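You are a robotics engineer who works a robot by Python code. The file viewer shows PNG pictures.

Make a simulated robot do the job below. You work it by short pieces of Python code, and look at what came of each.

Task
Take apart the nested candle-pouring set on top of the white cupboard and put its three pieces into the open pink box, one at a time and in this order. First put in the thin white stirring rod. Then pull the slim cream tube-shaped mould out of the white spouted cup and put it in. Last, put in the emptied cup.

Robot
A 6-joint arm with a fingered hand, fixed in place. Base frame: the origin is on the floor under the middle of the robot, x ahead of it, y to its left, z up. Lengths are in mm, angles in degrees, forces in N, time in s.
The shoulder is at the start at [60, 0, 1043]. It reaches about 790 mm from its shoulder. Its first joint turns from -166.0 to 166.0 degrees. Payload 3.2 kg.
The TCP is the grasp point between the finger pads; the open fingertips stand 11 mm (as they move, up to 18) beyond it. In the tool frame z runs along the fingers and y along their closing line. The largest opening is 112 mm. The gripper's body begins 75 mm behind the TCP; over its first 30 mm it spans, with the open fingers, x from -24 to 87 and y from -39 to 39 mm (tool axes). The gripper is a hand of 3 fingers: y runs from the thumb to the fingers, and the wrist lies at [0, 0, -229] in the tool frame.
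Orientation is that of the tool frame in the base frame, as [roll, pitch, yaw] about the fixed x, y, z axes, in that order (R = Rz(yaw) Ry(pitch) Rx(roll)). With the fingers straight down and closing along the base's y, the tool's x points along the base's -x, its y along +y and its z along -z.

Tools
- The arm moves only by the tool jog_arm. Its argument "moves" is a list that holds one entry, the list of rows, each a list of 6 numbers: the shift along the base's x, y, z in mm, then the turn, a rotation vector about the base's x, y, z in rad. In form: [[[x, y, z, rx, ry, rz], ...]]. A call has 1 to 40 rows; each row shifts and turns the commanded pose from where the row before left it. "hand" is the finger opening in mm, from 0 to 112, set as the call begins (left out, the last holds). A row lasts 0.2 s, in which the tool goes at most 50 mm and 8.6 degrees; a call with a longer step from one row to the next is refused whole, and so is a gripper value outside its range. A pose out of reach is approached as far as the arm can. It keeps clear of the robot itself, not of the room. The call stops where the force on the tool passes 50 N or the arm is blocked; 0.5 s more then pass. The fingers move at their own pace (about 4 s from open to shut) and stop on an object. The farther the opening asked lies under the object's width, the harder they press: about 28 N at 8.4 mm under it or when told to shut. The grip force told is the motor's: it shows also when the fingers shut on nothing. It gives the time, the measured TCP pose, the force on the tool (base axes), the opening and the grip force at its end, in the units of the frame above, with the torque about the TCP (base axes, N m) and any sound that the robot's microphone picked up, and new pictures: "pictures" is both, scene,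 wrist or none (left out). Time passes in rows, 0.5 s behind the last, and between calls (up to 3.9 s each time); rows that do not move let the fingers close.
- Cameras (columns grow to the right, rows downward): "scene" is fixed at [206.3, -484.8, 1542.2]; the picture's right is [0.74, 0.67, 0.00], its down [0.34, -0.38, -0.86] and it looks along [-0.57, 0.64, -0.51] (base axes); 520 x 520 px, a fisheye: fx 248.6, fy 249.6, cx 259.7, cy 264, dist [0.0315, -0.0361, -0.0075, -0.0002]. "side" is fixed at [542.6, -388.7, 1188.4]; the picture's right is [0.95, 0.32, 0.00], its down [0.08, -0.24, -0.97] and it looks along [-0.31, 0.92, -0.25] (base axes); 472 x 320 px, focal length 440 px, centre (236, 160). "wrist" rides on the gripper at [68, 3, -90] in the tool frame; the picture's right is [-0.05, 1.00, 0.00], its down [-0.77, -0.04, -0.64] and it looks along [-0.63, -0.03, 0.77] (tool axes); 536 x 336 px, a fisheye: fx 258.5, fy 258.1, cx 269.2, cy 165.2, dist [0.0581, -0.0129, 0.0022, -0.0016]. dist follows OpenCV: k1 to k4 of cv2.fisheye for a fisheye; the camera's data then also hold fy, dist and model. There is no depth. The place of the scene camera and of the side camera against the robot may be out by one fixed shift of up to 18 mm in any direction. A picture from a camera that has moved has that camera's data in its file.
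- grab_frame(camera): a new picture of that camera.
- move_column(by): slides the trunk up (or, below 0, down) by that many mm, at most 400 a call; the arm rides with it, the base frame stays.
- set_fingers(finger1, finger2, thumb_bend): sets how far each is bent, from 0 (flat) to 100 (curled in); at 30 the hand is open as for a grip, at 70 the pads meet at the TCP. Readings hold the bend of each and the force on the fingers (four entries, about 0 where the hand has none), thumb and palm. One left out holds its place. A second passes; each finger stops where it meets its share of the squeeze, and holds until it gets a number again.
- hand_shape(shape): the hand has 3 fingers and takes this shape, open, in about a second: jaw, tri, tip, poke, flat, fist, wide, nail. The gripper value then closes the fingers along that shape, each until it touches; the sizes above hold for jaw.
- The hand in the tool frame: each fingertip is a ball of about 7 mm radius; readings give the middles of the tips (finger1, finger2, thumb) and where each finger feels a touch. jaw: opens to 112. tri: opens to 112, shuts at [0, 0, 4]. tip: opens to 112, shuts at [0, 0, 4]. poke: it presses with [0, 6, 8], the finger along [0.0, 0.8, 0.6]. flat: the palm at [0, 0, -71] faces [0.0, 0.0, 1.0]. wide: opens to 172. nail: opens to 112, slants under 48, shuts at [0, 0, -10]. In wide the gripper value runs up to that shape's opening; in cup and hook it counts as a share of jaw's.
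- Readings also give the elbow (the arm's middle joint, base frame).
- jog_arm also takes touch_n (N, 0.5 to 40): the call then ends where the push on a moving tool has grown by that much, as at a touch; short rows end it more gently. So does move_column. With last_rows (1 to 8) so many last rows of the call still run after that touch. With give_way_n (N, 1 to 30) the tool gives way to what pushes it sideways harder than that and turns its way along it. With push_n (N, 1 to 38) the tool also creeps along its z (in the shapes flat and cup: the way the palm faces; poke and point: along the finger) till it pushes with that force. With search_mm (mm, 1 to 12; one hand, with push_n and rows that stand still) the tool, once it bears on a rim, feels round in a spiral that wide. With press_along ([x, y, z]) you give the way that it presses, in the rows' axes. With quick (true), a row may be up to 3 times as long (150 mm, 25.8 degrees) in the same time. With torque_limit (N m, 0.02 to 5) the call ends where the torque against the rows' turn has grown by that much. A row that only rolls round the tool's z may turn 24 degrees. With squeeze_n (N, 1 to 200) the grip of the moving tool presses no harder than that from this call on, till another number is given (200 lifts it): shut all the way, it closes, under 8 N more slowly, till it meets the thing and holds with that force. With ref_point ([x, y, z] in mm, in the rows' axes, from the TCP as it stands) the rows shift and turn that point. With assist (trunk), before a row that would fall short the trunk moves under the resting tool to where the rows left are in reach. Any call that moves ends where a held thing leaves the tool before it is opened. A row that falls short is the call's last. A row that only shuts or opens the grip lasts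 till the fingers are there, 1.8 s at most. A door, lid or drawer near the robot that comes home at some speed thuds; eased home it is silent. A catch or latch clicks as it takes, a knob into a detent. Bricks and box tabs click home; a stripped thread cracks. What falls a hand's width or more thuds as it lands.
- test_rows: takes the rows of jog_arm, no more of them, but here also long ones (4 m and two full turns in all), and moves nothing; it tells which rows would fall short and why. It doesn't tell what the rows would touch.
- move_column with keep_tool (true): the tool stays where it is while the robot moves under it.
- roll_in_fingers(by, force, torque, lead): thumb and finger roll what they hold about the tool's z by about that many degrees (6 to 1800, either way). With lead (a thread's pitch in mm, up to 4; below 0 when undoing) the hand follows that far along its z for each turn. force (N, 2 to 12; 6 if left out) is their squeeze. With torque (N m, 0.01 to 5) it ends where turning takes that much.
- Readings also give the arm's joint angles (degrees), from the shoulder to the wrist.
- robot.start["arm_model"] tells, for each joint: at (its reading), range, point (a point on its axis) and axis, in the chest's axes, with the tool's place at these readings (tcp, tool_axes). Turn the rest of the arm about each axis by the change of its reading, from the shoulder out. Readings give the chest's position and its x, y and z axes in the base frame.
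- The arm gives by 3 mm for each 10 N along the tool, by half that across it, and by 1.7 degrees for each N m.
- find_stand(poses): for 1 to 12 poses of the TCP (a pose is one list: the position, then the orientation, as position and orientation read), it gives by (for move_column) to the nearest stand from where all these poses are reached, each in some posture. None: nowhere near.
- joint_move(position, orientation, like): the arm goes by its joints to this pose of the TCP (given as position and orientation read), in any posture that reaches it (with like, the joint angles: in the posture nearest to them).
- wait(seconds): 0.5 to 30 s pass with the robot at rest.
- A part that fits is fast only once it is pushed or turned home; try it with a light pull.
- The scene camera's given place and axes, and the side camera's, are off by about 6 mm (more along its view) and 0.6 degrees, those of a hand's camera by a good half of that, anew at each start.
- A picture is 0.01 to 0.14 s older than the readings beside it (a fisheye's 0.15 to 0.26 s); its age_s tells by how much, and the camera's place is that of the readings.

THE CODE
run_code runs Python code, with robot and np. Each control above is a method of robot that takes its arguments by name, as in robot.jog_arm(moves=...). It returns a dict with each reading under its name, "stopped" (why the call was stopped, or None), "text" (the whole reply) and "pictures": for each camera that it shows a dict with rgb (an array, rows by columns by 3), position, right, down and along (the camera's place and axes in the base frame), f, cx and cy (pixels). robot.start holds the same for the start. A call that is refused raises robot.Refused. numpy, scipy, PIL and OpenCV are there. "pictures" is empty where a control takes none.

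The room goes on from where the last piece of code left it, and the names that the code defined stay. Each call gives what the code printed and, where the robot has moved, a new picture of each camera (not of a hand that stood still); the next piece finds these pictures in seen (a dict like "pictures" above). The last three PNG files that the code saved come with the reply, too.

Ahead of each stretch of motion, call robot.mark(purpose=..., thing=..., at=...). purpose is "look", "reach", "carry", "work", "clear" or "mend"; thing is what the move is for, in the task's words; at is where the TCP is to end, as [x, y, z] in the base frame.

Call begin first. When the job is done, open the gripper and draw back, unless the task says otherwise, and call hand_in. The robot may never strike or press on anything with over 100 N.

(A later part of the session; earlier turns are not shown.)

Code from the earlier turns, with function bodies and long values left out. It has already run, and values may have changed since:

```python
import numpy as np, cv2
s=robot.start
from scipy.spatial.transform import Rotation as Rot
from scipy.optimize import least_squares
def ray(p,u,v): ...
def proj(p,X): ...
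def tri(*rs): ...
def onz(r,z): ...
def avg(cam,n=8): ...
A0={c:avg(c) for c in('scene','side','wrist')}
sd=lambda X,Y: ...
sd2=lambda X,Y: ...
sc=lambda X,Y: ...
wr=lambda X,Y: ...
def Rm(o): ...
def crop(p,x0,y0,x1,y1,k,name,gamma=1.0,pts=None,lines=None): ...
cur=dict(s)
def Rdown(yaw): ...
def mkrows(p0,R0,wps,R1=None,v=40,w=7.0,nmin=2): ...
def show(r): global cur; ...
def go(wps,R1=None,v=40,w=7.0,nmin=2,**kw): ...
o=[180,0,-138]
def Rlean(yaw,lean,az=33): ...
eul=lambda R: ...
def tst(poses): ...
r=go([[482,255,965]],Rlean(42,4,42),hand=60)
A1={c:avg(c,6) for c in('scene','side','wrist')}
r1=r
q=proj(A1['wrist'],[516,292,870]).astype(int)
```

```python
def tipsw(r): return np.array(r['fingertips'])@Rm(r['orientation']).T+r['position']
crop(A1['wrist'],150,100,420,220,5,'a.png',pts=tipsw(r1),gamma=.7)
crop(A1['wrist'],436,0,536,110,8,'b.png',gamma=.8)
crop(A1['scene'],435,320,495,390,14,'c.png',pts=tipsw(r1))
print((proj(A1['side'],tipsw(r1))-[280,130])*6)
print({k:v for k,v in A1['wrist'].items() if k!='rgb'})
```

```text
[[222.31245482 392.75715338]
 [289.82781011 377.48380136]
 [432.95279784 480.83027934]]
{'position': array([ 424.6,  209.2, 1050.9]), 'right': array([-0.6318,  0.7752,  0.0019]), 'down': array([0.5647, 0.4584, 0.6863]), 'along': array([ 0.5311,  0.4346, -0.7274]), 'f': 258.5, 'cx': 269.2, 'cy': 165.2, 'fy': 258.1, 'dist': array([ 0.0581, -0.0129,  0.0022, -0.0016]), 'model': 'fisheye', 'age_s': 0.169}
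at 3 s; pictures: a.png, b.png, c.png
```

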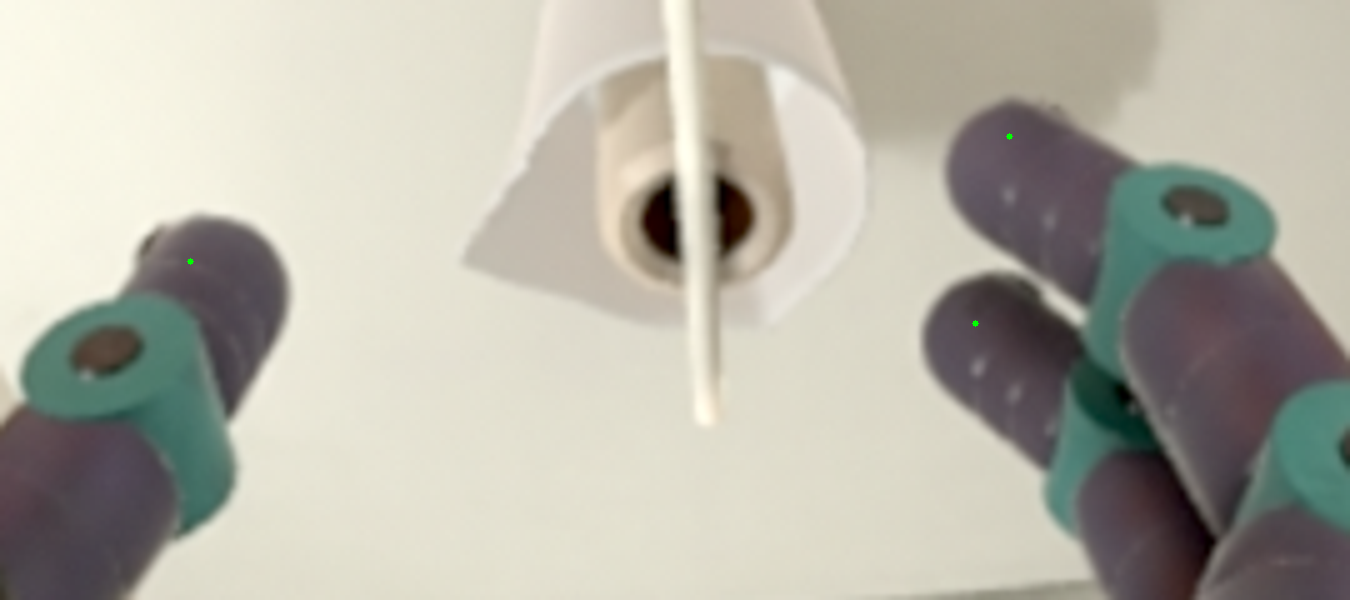

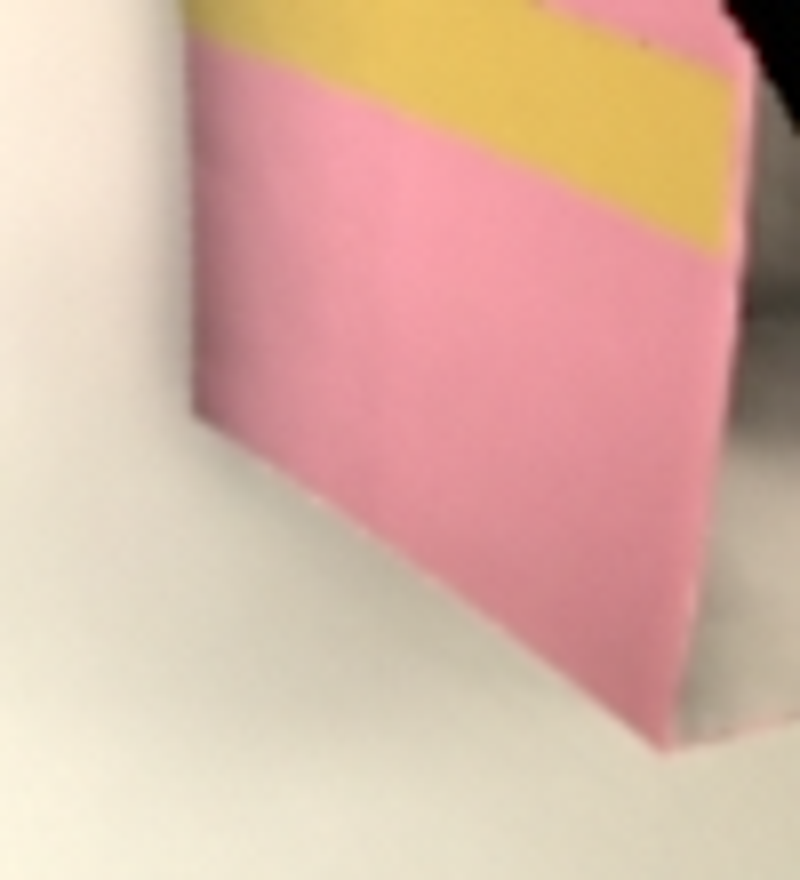

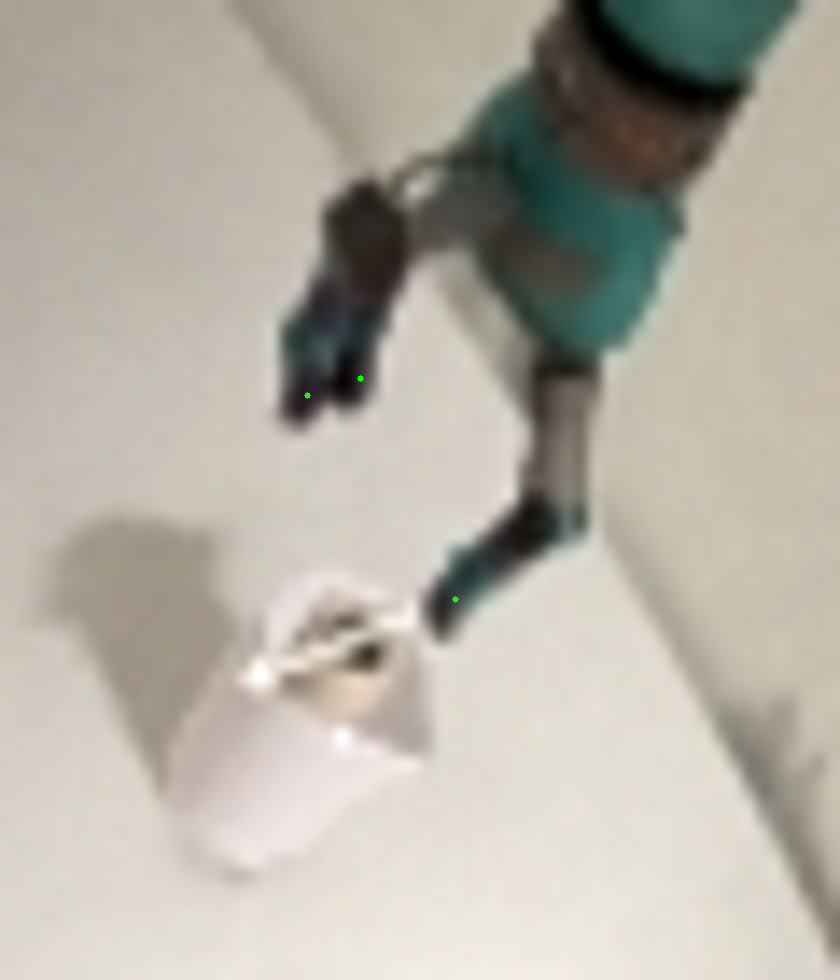

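```python
V={'side':(A0['side'],'side'),'scene':(A0['scene'],'scene'),'w0':(A0['wrist'],'wrist'),'w1':(A1['wrist'],'wrist')}
def nomtips(r):
    t=np.array(r['fingertips'],float)
    if r['shape']=='jaw': t[:,0]=[10.2,-10.2,0]; t[:2,1]=t[:2,1].mean(); t[:2,2]=t[:2,2].mean()
    return t@Rm(r['orientation']).T+r['position']
known={}
for i,r_ in enumerate((s,r1)):
    for j,t in enumerate(nomtips(r_)): known[f't{i}{j}']=t
obs=[]
def add(view,x0,y0,k,sig=.6,**pts):
    for n,(X,Y) in pts.items(): obs.append((view,n,x0+X/k,y0+Y/k,sig))
add('side',140,160,6,bL=(215,195),bN=(450,298),bR=(756,207),bF=(512,118),bNb=(452,590),bLb=(224,458),bRb=(750,476))
add('scene',370,290,7,bL=(152,202),bN=(295,338),bR=(423,270),bF=(285,141),bNb=(229,455),bLb=(104,315),rL=(578,549),rR=(686,508),sp=(670,588))
add('side',315,215,10,rL=(200,295),rR=(648,187),sp=(659,392))
add('w0',350,0,5,bR=(650,251),rL=(211,595),sp=(190,738))
add('w0',350,0,5,sig=1.5,bRb=(505,188))
add('w1',206,49,7,rL=(562,340),rR=(597,942),sp=(250,722))
add('w1',436,0,8,sig=1,bRb=(192,412),bR=(665,754))
add('w1',150,100,5,sig=1.2,t10=(1012,168),t11=(982,338),t12=(215,288))
add('w0',0,0,2,sig=1.8,t00=(812,266),t01=(791,331),t02=(288,322))
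add('side',130,0,8,t00=(568,442),t01=(685,444),t02=(234,460))
add('side',280,130,6,t10=(204,369),t11=(266,356),t12=(404,452))
add('scene',425,280,10,t00=(250,347),t01=(307,371),t02=(228,667))
add('scene',435,320,14,t10=(298,408),t11=(346,390),t12=(446,612))
def corr(p,c):
    M=np.stack([p['right'],p['down'],p['along']],1)
    q=dict(p);q['position']=np.array(p['position'])+M@c[:3]
    M2=M@Rot.from_rotvec(np.radians(c[3:6])).as_matrix()
    q['right'],q['down'],q['along']=M2.T
    return q
cams=['side','scene','wrist']
def BA():
    global C,PT
    names=sorted({o[1] for o in obs if o[1] not in known})
    X0=[tri(*[ray(V[o[0]][0],o[2],o[3]) for o in obs if o[1]==n])[0] for n in names]
    def f(x):
        cc={c:x[6*i:6*i+6] for i,c in enumerate(cams)}
        pt=dict(known);pt.update({n:x[18+3*i:21+3*i] for i,n in enumerate(names)})
        vv={k:corr(p,cc[c]) for k,(p,c) in V.items()}
        res=[(proj(vv[v],pt[n])-[u,w])/sg for v,n,u,w,sg in obs]
        pr=np.r_[x[:6]/([10]*3+[.6]*3),x[6:12]/([10]*3+[.6]*3),x[12:18]/([2.5]*3+[.3]*3)]
        return np.r_[np.ravel(res),pr]
    so=least_squares(f,np.r_[np.zeros(18),np.ravel(X0)])
    x=so.x;sdv=np.sqrt(np.diag(np.linalg.inv(so.jac.T@so.jac)))
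    C={c:x[6*i:6*i+6] for i,c in enumerate(cams)};PT={n:x[18+3*i:21+3*i] for i,n in enumerate(names)}
    for c in C:print(c,C[c].round(2))
    for i,n in enumerate(names):print(n,PT[n].round(1),sdv[18+3*i:21+3*i].round(1))
    rr=so.fun[:2*len(obs)].reshape(-1,2);print('rms',np.sqrt((rr**2).mean()))
    for o,e in zip(obs,rr):
        if np.abs(e).max()>1.8:print(o[:2],e.round(1))
BA()
```

```text
side [ 2.3   3.56 -7.28 -0.21  0.13 -0.14]
scene [ 0.4  -2.4  -0.11 -0.1   0.07 -0.15]
wrist [-1.23 -1.74 -2.49  0.29 -0.1  -0.02]
bF [225.9 476.3 898.2] [2.9 7.9 3.6]
bL [163.8 358.5 899.8] [3.2 6.5 3.3]
bLb [163.5 359.8 804.1] [3.4 7.  4.3]
bN [271.9 299.4 898.9] [2.1 5.4 2.9]
bNb [271.9 298.3 802.6] [2.4 6.  3.9]
bR [337.  407.8 899.3] [1.  2.1 1.7]
bRb [337.7 408.2 802.8] [1.4 2.9 2.8]
rL [488.5 276.3 873.8] [0.7 0.8 1.3]
rR [557.  344.  874.5] [1.  1.4 1.4]
sp [561.  285.5 865.2] [0.9 1.  1.2]
rms 0.4614782015956953
at 3 s; pictures: none, as the robot has not moved
```

```python
cv_=lambda k:corr(V[k][0],C[V[k][1]])
def circ(c,r,n=120):
    a=np.linspace(0,2*np.pi,n);return np.stack([c[0]+r*np.cos(a),c[1]+r*np.sin(a),np.full(n,c[2])],1)
def fitcirc(rays,x0):
    def f(x):
        out=[]
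        for o,d in rays:
            P_=circ(x[:3],x[3],1440)-o
            dist=np.linalg.norm(np.cross(P_,d),axis=1).min()
            q=o+d*(x[2]-o[2])/d[2]
            out.append(dist*np.sign(np.hypot(*(q[:2]-x[:2]))-x[3]))
        return out
    so=least_squares(f,x0,diff_step=1e-4);print(so.x.round(1),np.round(so.fun,1));return so.x
W=lambda X,Y:ray(cv_('w1'),206+X/7,49+Y/7)
S=lambda X,Y:ray(cv_('side'),315+X/10,215+Y/10)
rim=fitcirc([W(*p) for p in[(400,483),(470,437),(630,413),(720,447),(790,510),(826,600),(800,700),(750,760),(540,815)]]+[S(*p) for p in[(222,280),(260,222),(340,203),(560,245),(270,340),(340,366),(420,380)]],[522,310,865,33])
mo=fitcirc([W(*p) for p in[(503,665),(530,612),(640,612),(667,660),(640,712),(535,714)]]+[S(*p) for p in[(510,258),(470,280),(420,282)]],[522,310,870,10])
mo2=fitcirc([W(*p) for p in[(447,670),(470,725),(530,765),(650,755),(700,715),(720,655)]]+[S(*p) for p in[(530,265),(310,255),(400,208),(350,220)]],[522,310,868,17])
bot=fitcirc([W(*p) for p in[(420,280),(480,243),(560,225),(640,240),(700,285)]]+[S(*p) for p in[(230,635),(300,692),(420,717),(520,703),(570,660)]],[522,310,803,30])
L=[circ(x[:3],x[3]) for x in(rim,mo,mo2,bot)]+[[PT['rL'],PT['rR']]]
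crop(cv_('w1'),206,49,346,189,7,'a.png',lines=L)
crop(cv_('side'),315,215,405,300,10,'b.png',lines=L)
crop(cv_('w1'),255,105,325,175,14,'c.png',gamma=1.3)
```

```text
[522.3 309.4 865.5  32.9] [-0.7 -0.2  0.4 -0.2 -0.6 -0.3 -0.2  0.3 -0.5 -0.2  0.7  1.   0.4  1.1
  0.7  0.4]
[523.1 311.1 871.   11. ] [-0.6  0.6  0.4 -0.3 -0.5 -1.3  2.1 -0.6 -0.2]
[521.8 310.  871.4  17.8] [-0.3 -0.   0.6  0.4 -0.  -0.5 -0.3  0.7  0.5 -0.7]
[522.1 310.  802.4  28.8] [ 0.1 -0.2  0.   0.2 -0.1 -0.1  0.5 -0.1 -0.4  0.2]
at 3 s; pictures: a.png, b.png, c.png
```

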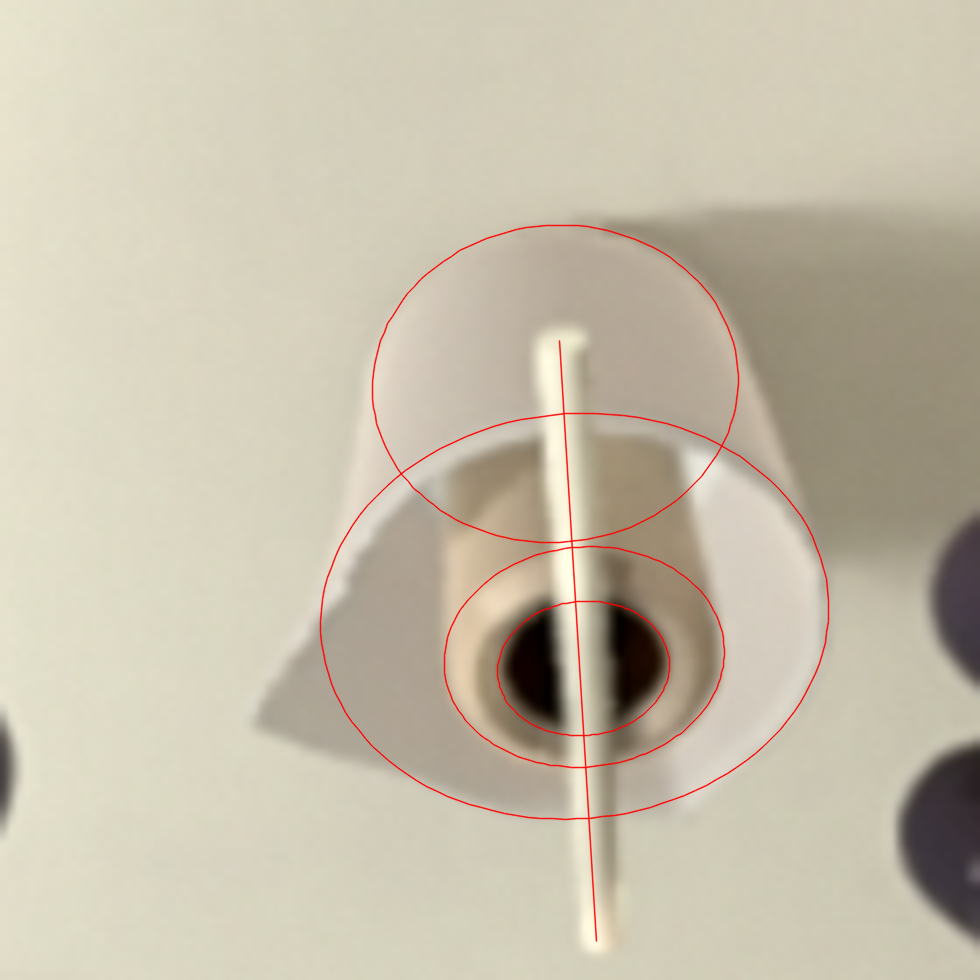

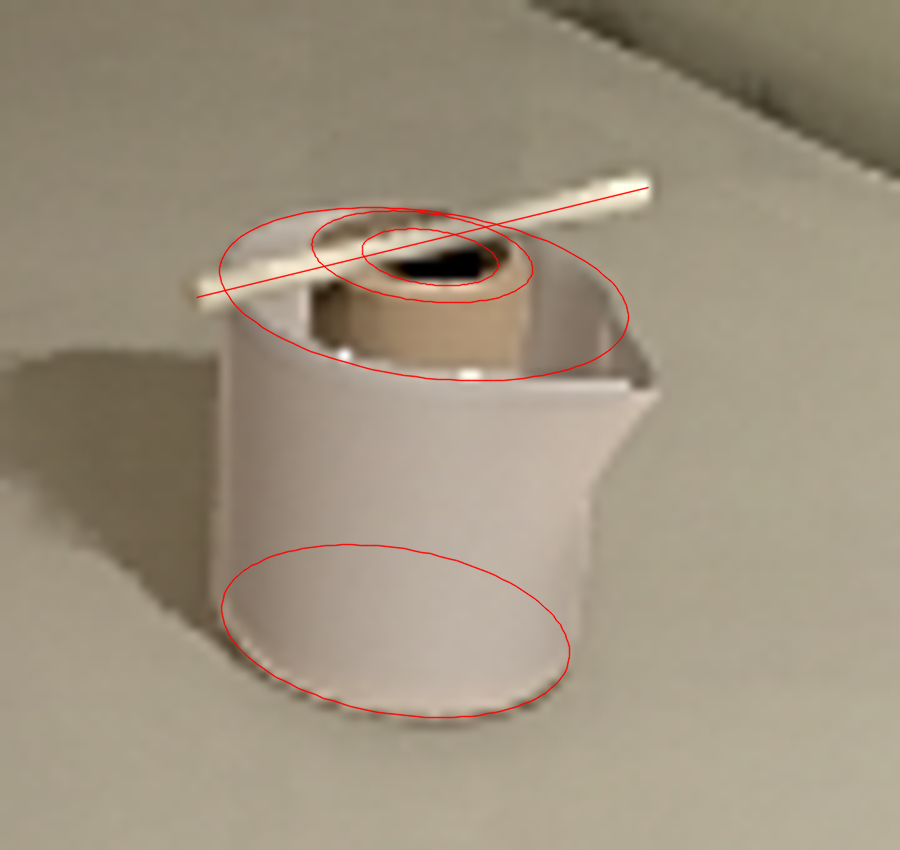

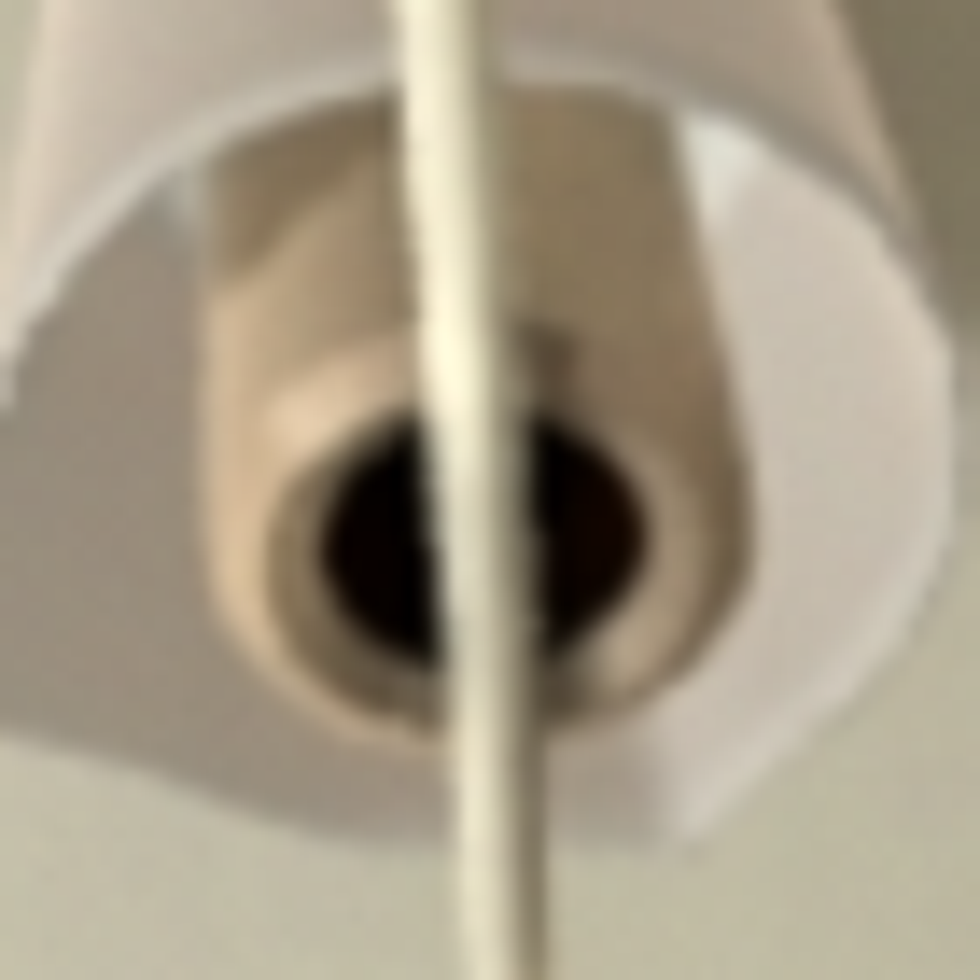

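```python
def totool(r,X): return (np.array(X)-r['position'])@Rm(r['orientation'])
def ontoolx(r,p,u,v,x):
    o,d=ray(p,u,v);o=totool(r,o);d=d@Rm(r['orientation']);return (o+d*(x-o[0])/d[0]).round(1)
for nm,r_,k,pp in(('112',s,'w0',[((420,143.5),19.5),((429,191.5),20.5),((449,198),20.5),((132,171),11),((131,218),12.5),((112,225),12.5)]),('60',r1,'w1',[((389,141),19.5),((426,191),20.5),((447,197),20.5),((171.4,170),11),((127,219),12.5),((107,226),12.5)])):
    print(nm,[list(ontoolx(r_,cv_(k),*q,x)) for q,x in pp])
R=Rm(r1['orientation']);T=lambda X:np.array(X,float)@R.T+r1['position']
L=[T([[x,0,-130],[x,0,-50]]) for x in(40,60,80,100)]+[T([[30,0,z],[110,0,z]]) for z in(-60,-75,-90,-105,-120)]
crop(corr(A1['side'],C['side']),260,90,380,220,8,'a.png',lines=L,gamma=.7)
L=[T([[0,y,-100],[0,y,10]]) for y in(-20,-40,-60)]+[T([[0,-10,z],[0,-70,z]]) for z in(0,-20,-40,-60,-80)]
crop(corr(A1['side'],C['side']),260,90,380,220,8,'b.png',lines=L,gamma=.7)
```

```text
112 [[np.float64(19.5), np.float64(55.6), np.float64(-17.5)], [np.float64(20.5), np.float64(45.8), np.float64(-43.2)], [np.float64(20.5), np.float64(51.3), np.float64(-46.5)], [np.float64(11.0), np.float64(-56.6), np.float64(-17.1)], [np.float64(12.5), np.float64(-45.3), np.float64(-42.7)], [np.float64(12.5), np.float64(-51.3), np.float64(-45.8)]]
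60 [[np.float64(19.5), np.float64(43.7), np.float64(-16.1)], [np.float64(20.5), np.float64(45.6), np.float64(-43.6)], [np.float64(20.5), np.float64(51.6), np.float64(-46.7)], [np.float64(11.0), np.float64(-38.9), np.float64(-18.5)], [np.float64(12.5), np.float64(-46.8), np.float64(-44.4)], [np.float64(12.5), np.float64(-53.3), np.float64(-47.7)]]
at 3 s; pictures: a.png, b.png
```

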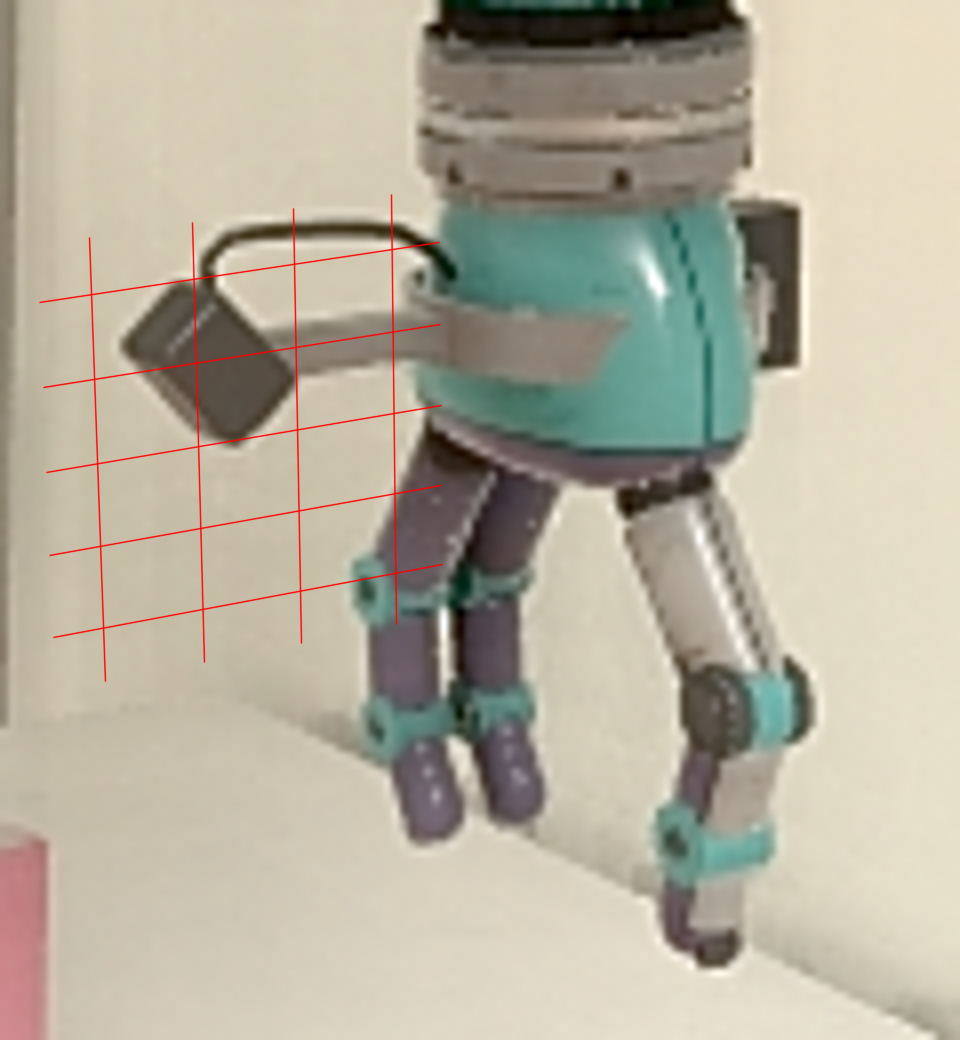

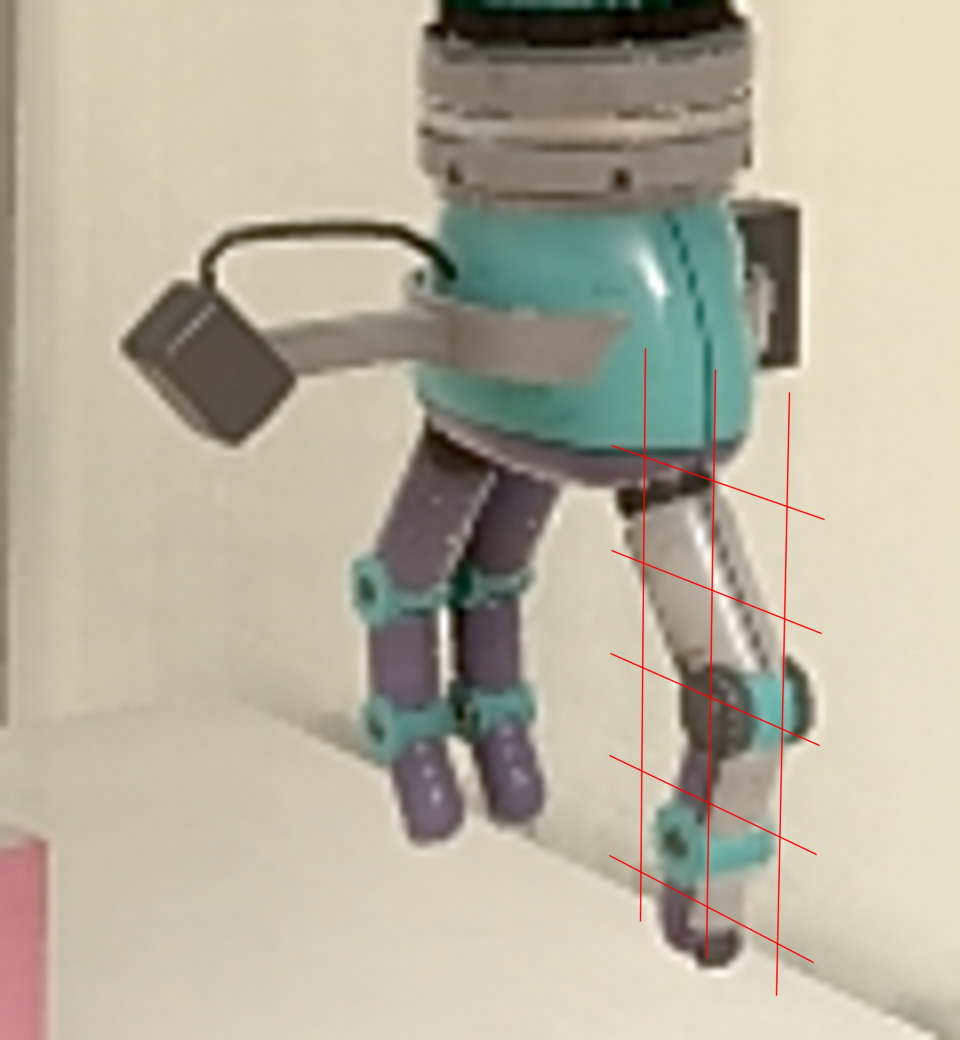

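```python
robot.mark(purpose="reach",thing="thin white stirring rod",at=[499.3,287.1,879])
r=go([[499.3,287.1,897]],Rdown(44.7),v=18,hand=24)
A2={c:avg(c,6) for c in('side','wrist')};r2=r
V['w2']=(A2['wrist'],'wrist')
L=[circ(x[:3],x[3]) for x in(rim,mo2)]+[np.linspace(PT['rL'],PT['rR'],20)]
crop(cv_('w2'),190,60,350,230,6,'a.png',lines=L,pts=np.r_[nomtips(r2),[PT['sp']]])
crop(corr(A2['side'],C['side']),305,190,395,295,10,'b.png',pts=nomtips(r2),gamma=.7)
```

```text
None
t: 4.3
position: [500.0, 286.6, 897.5]
orientation: [-179.7, -0.1, -135.2]
wrist_force: [0.6, 0.2, 0.2]
ft_torque: [0.01, 0.02, -0.01]
gripper_width: 23.8
grasp_force: 0.0
shape: jaw
bend: [62.0, 62.0, 62.0]
finger forces: [0.1, 0.0, 0.1, 0.1, 0.1, 0.1]
fingertips: [[10.2, 18.0, 4.0], [-9.9, 18.9, 3.9], [0.0, -19.4, 3.2]]
joint angles: [-33.2, 56.8, 0.0, 51.8, -24.9, 84.8, -126.0]
elbow: [280.8, 145.5, 1177.2]
joints allow a turn about the tool's z of: [290.0, -40.0]
trunk travel left (down, up): [-526.0, 64.0]
chest position: [-1.1, 0.7, 1044.2]
chest axes: [[1.0, 0.0, 0.0], [0.0, 1.0, -0.0003], [0.0, 0.0003, 1.0]]
at 4 s; pictures: scene, wrist, side, a.png, b.png
```

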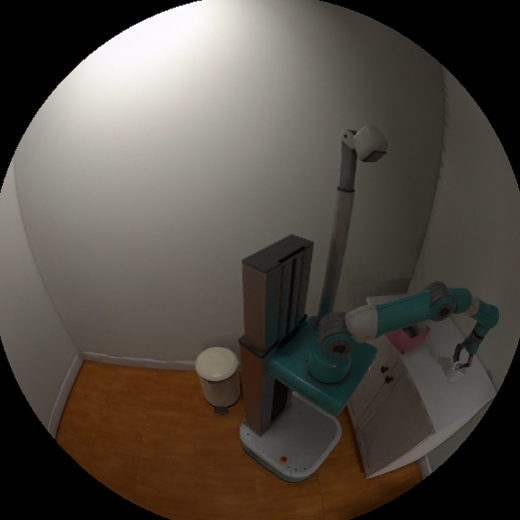

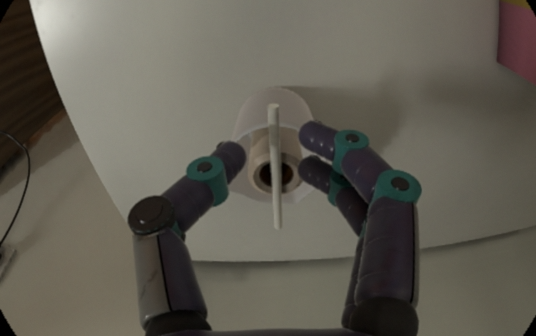

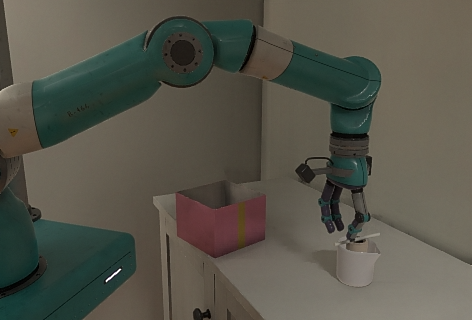

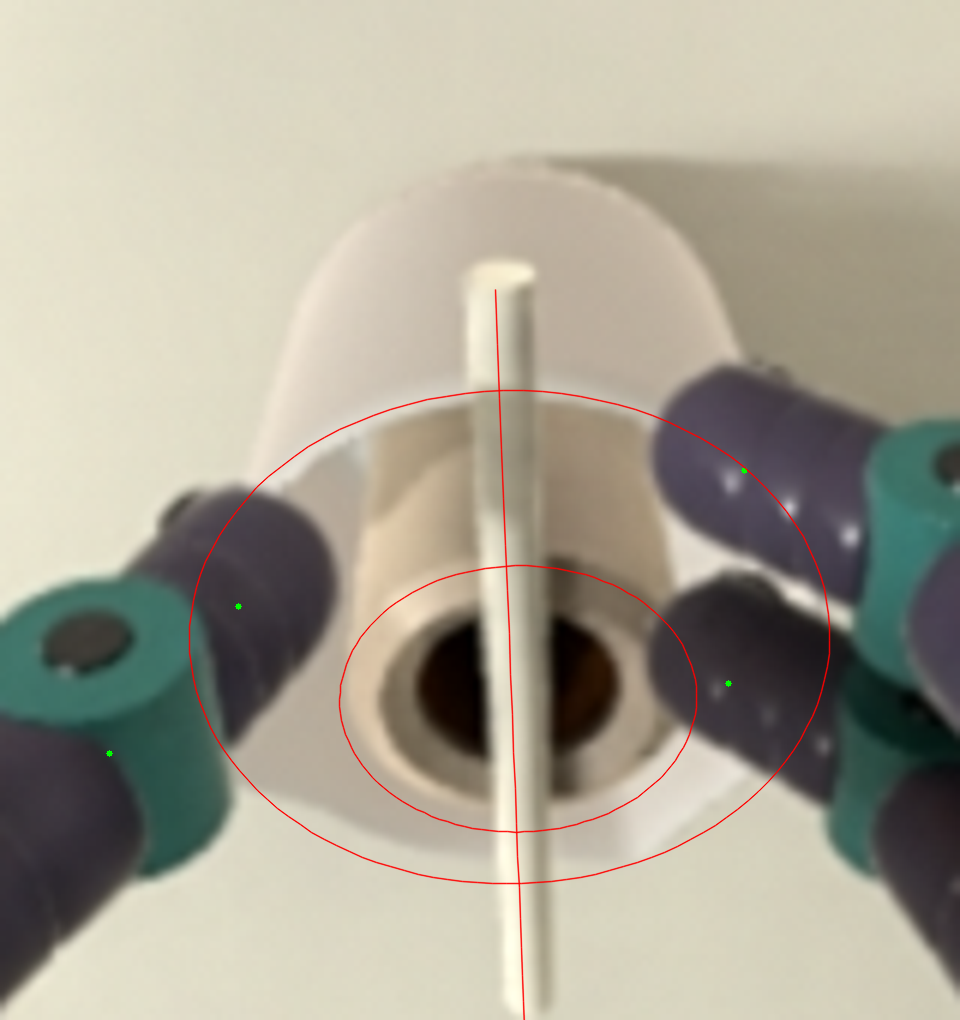

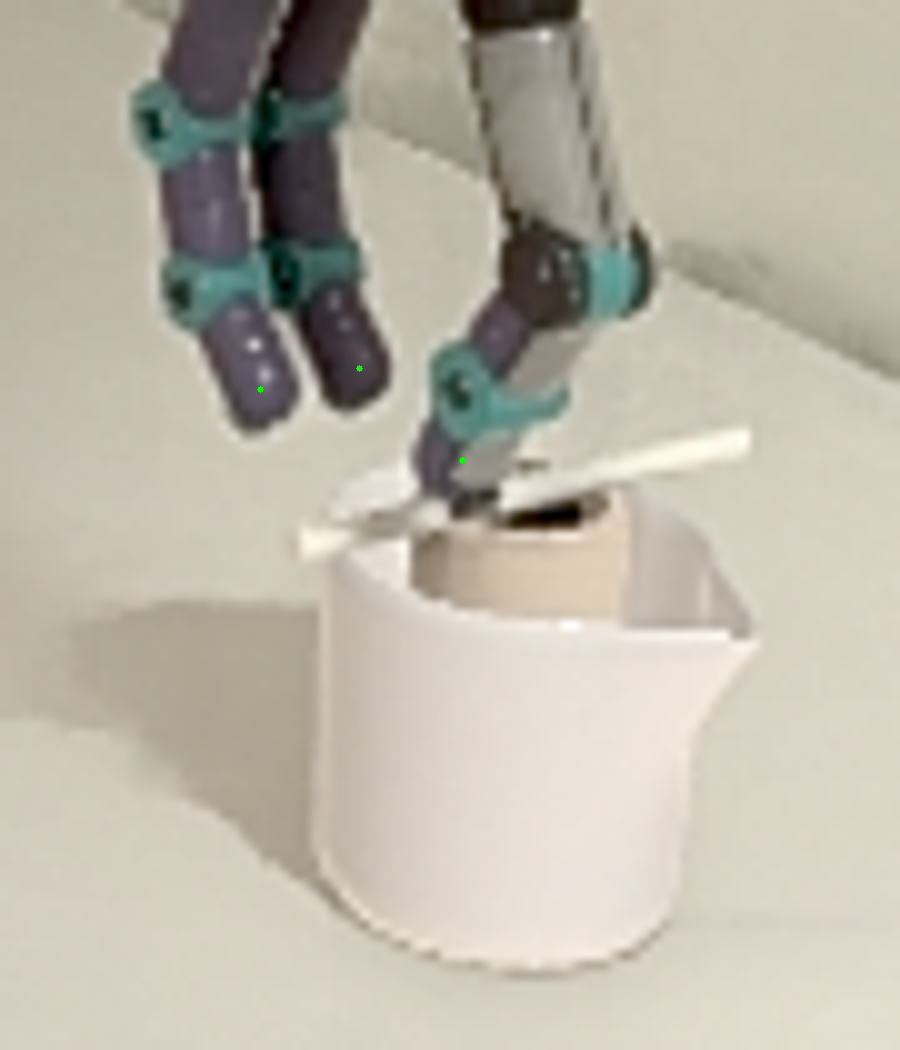

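```python
for r_,k in((s,'w0'),(r1,'w1'),(r2,'w2')):
    p=V[k][0];print(totool(r_,p['position']).round(1),(p['along']@Rm(r_['orientation'])).round(4))
for j,t in enumerate(nomtips(r2)): known[f't2{j}']=t
add('w2',190,60,6,rL=(501,274),rR=(527,1010))
add('w2',190,60,6,sig=1.2,t20=(738,453),t21=(724,653),t22=(240,582))
add('side',305,190,10,t20=(258,394),t21=(349,370),t22=(460,464))
BA()
crop(cv_('w2'),190,100,370,210,7,'a.png',pts=nomtips(r2),gamma=.6)
crop(cv_('w2'),235,150,315,240,10,'b.png',pts=[PT['rR']])
crop(cv_('w2'),476,0,536,100,8,'c.png',pts=[PT['bRb']])
```

```text
[ 67.7   2.8 -89.3] [-0.6338 -0.0281  0.773 ]
[ 68.3   3.2 -90.6] [-0.6359 -0.0314  0.7712]
[ 68.6   3.3 -88. ] [-0.6348 -0.0295  0.7722]
side [ 2.29  3.84 -7.64 -0.18  0.14 -0.15]
scene [ 0.18 -2.28 -0.44 -0.04  0.08 -0.12]
wrist [-1.2  -0.47 -3.01  0.48 -0.09 -0.04]
bF [225.8 477.1 898.1] [2.9 7.9 3.6]
bL [163.6 359.3 899.6] [3.1 6.5 3.3]
bLb [163.1 360.9 803.7] [3.4 7.1 4.3]
bN [271.8 300.1 898.7] [2.1 5.4 2.8]
bNb [271.7 299.2 802.2] [2.4 6.  3.9]
bR [336.6 409.  899.2] [0.9 2.1 1.6]
bRb [337.3 409.1 802.5] [1.3 2.9 2.7]
rL [488.1 276.5 873.6] [0.5 0.6 1.2]
rR [557.1 344.6 873.3] [0.9 1.1 1.1]
sp [561.2 285.8 865.2] [0.8 0.9 1.1]
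rms 0.7178932040406191
('w1', 't12') [-0.4 -2.3]
('w2', 't21') [0.5 2.8]
('w2', 't22') [-0.1  1.8]
at 4 s; pictures: a.png, b.png, c.png
```

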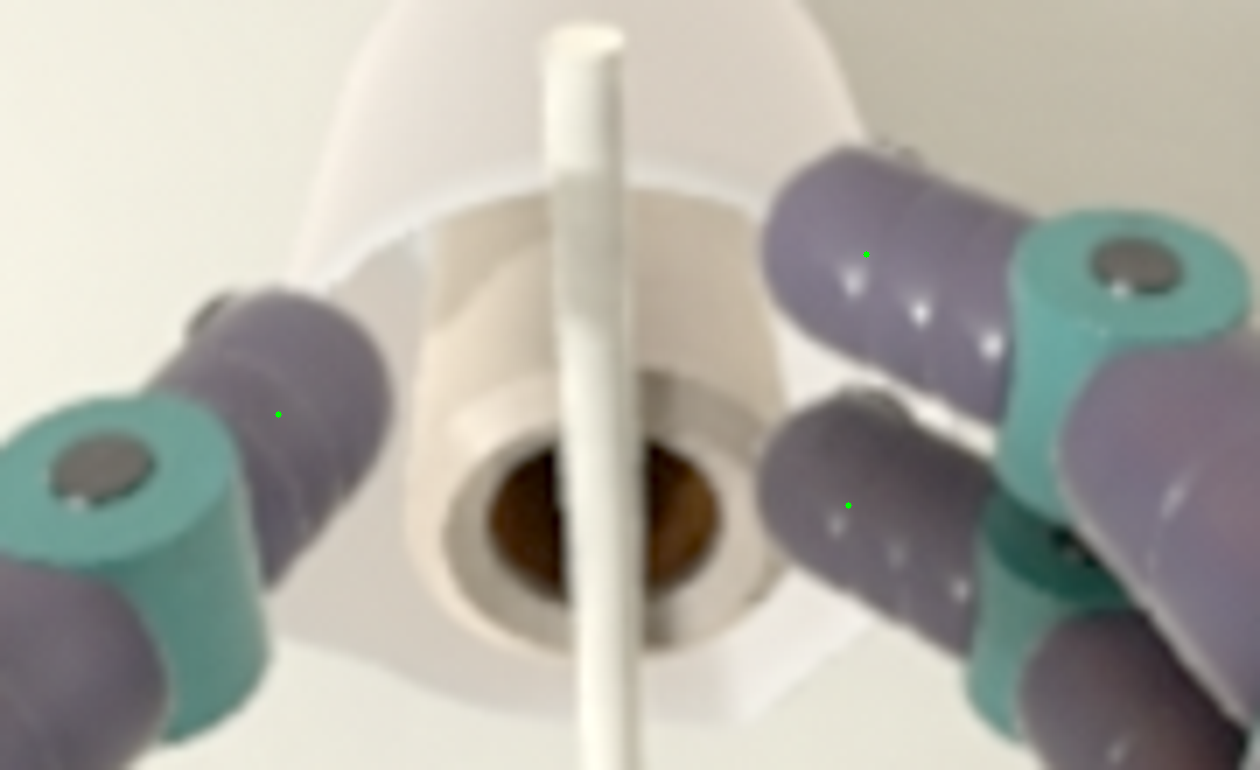

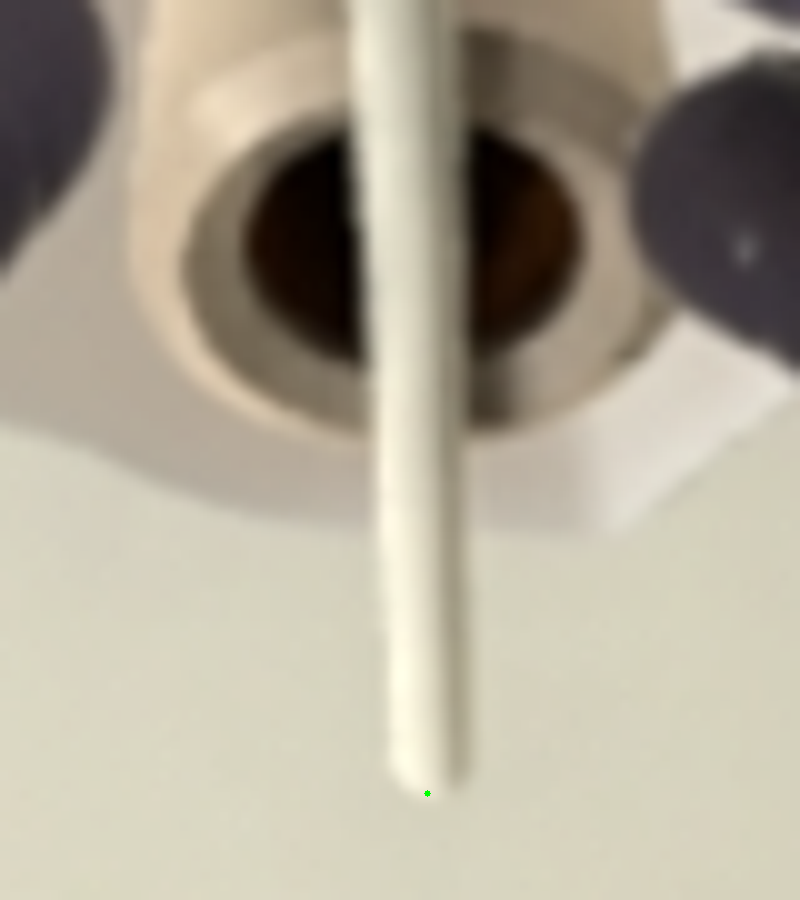

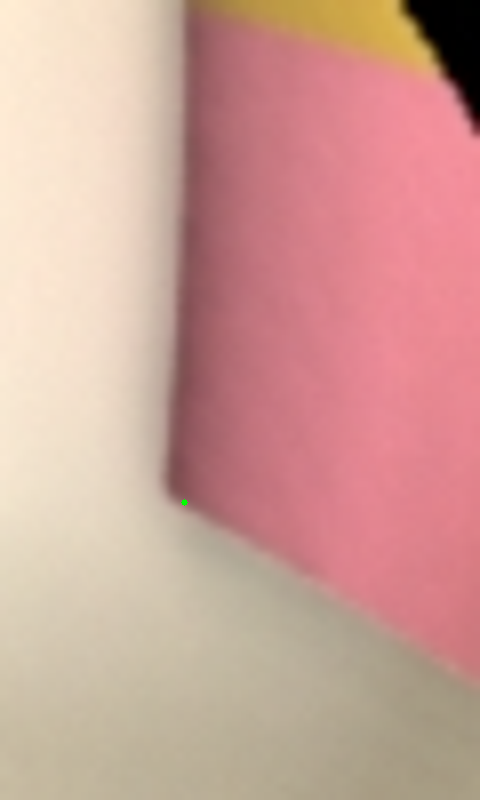

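```python
g=robot.grab_frame(camera='wrist');print([k for k in g], g['pictures']['wrist']['position'],V['w2'][0]['position'],seen['wrist']['position'], s['pictures']['wrist']['position'],V['w0'][0]['position'])
p=s['pictures']['wrist'];R=Rm(s['orientation'])
camR=R.T@np.stack([p['right'],p['down'],p['along']],1); print(totool(s,p['position']))
camt=np.array([68.1,3.0,-89.6])
def posecam(p,r):
    M=np.stack([p['right'],p['down'],p['along']],1);R=M@camR.T
    q=dict(r);q['position']=p['position']-R@camt;q['orientation']=eul(R);return q
RR=[posecam(V[f'w{i}'][0],r_) for i,r_ in enumerate((s,r1,r2))]
for i,r_ in enumerate(RR):
    print(r_['position'].round(1),np.round(r_['orientation'],2))
    r_['fingertips']=[[a,b,z] for (a,b,_),z in zip(r_['fingertips'],(4.1,4.1,3.4))]
    for j,t in enumerate(nomtips(r_)): known[f't{i}{j}']=t
add('w2',476,0,8,sig=1,bRb=(166,497))
obs=[o for o in obs if o[:2]!=('w2','rR')];add('w2',235,150,10,rR=(429,775))
BA()
print(totool(RR[2],PT['rL']),totool(RR[2],PT['rR']))
```

```text
['stopped', 'text', 'taken', 'pictures'] [448.8 241.  985.6] [448.8 241.  985.6] [448.8 241.  985.6] [ 268.3   59.4 1267.8] [ 268.3   59.4 1267.8]
[ 67.68856868   2.75591813 -89.33214755]
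[ 336.7   56.5 1178.4] [179.9   0.2 180. ]
[482.  256.2 966.2] [-179.81    3.95 -138.15]
[499.7 286.4 896. ] [-1.7956e+02 -4.0000e-02 -1.3516e+02]
side [ 2.76  2.56 -7.62 -0.3   0.1  -0.13]
scene [-0.18 -2.26 -2.53 -0.06 -0.01 -0.18]
wrist [-1.29 -0.59 -3.39  0.48 -0.13 -0.03]
bF [225.1 478.4 897. ] [2.9 7.9 3.6]
bL [163.1 359.8 898.9] [3.2 6.5 3.2]
bLb [162.7 361.1 802.9] [3.4 7.1 4.3]
bN [271.7 300.2 898.3] [2.1 5.4 2.8]
bNb [271.5 299.1 801.6] [2.4 6.  3.9]
bR [336.3 409.3 898.7] [0.9 2.1 1.6]
bRb [337.4 408.9 801.1] [1.3 2.4 2.3]
rL [488.1 276.3 873.4] [0.5 0.6 1.2]
rR [557.1 344.4 872.8] [0.9 1.1 1.1]
sp [561.3 285.5 865.1] [0.8 0.9 1.1]
rms 0.6848682415531826
('w1', 'rR') [ 0.3 -2.2]
('side', 't12') [ 0.7 -1.8]
('w2', 'rR') [-0.2  2.1]
[15.28518042  1.12117299 22.59861119] [-81.70811244   0.82179008  23.17669879]
at 4 s; pictures: none, as the robot has not moved
```

```python
def rel(d,n=3,rv=(0,0,0),**kw):
    return show(robot.jog_arm(moves=[[list(map(float,np.r_[np.array(d)/n,np.array(rv)/n]))]*n],**kw))
d=Rm(RR[2]['orientation'])@np.array([0.3,1.0,18.3])
r=rel(d,4,hand=16,touch_n=3)
A3={c:avg(c,4) for c in('side','wrist')};r3=posecam(A3['wrist'],r)
print(r3['position'],totool(r3,PT['rL']),totool(r3,PT['rR']))
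crop(corr(A3['wrist'],C['wrist']),190,80,350,250,6,'a.png',pts=np.r_[nomtips(r3),[PT['rL'],PT['rR']]],gamma=.7)
crop(corr(A3['side'],C['side']),305,190,395,295,10,'b.png',pts=nomtips(r3),gamma=.7)
```

```text
None
t: 5.6
position: [499.7, 287.1, 879.4]
orientation: [-179.7, 0.0, -135.2]
wrist_force: [0.4, -0.4, 0.0]
ft_torque: [0.0, 0.0, 0.05]
gripper_width: 15.1
grasp_force: 0.0
shape: jaw
bend: [64.0, 64.0, 65.0]
finger forces: [0.0, 0.0, 0.0, 0.0, 0.0, 0.1]
fingertips: [[10.1, 15.2, 5.2], [-10.3, 14.1, 5.3], [0.0, -16.4, 3.7]]
joint angles: [-33.2, 58.0, 0.0, 53.4, -23.5, 81.1, -124.6]
elbow: [285.5, 146.4, 1171.4]
joints allow a turn about the tool's z of: [290.0, -40.0]
trunk travel left (down, up): [-526.0, 64.0]
chest position: [-1.1, 0.5, 1044.2]
chest axes: [[1.0, 0.0, 0.0], [0.0, 1.0, -0.0001], [0.0, 0.0001, 1.0]]
[498.58451651 287.83649336 878.04796067] [15.58586591 -0.81948269  4.63721747] [-81.40592031  -1.06253749   5.44777522]
at 6 s; pictures: scene, wrist, side, a.png, b.png
```

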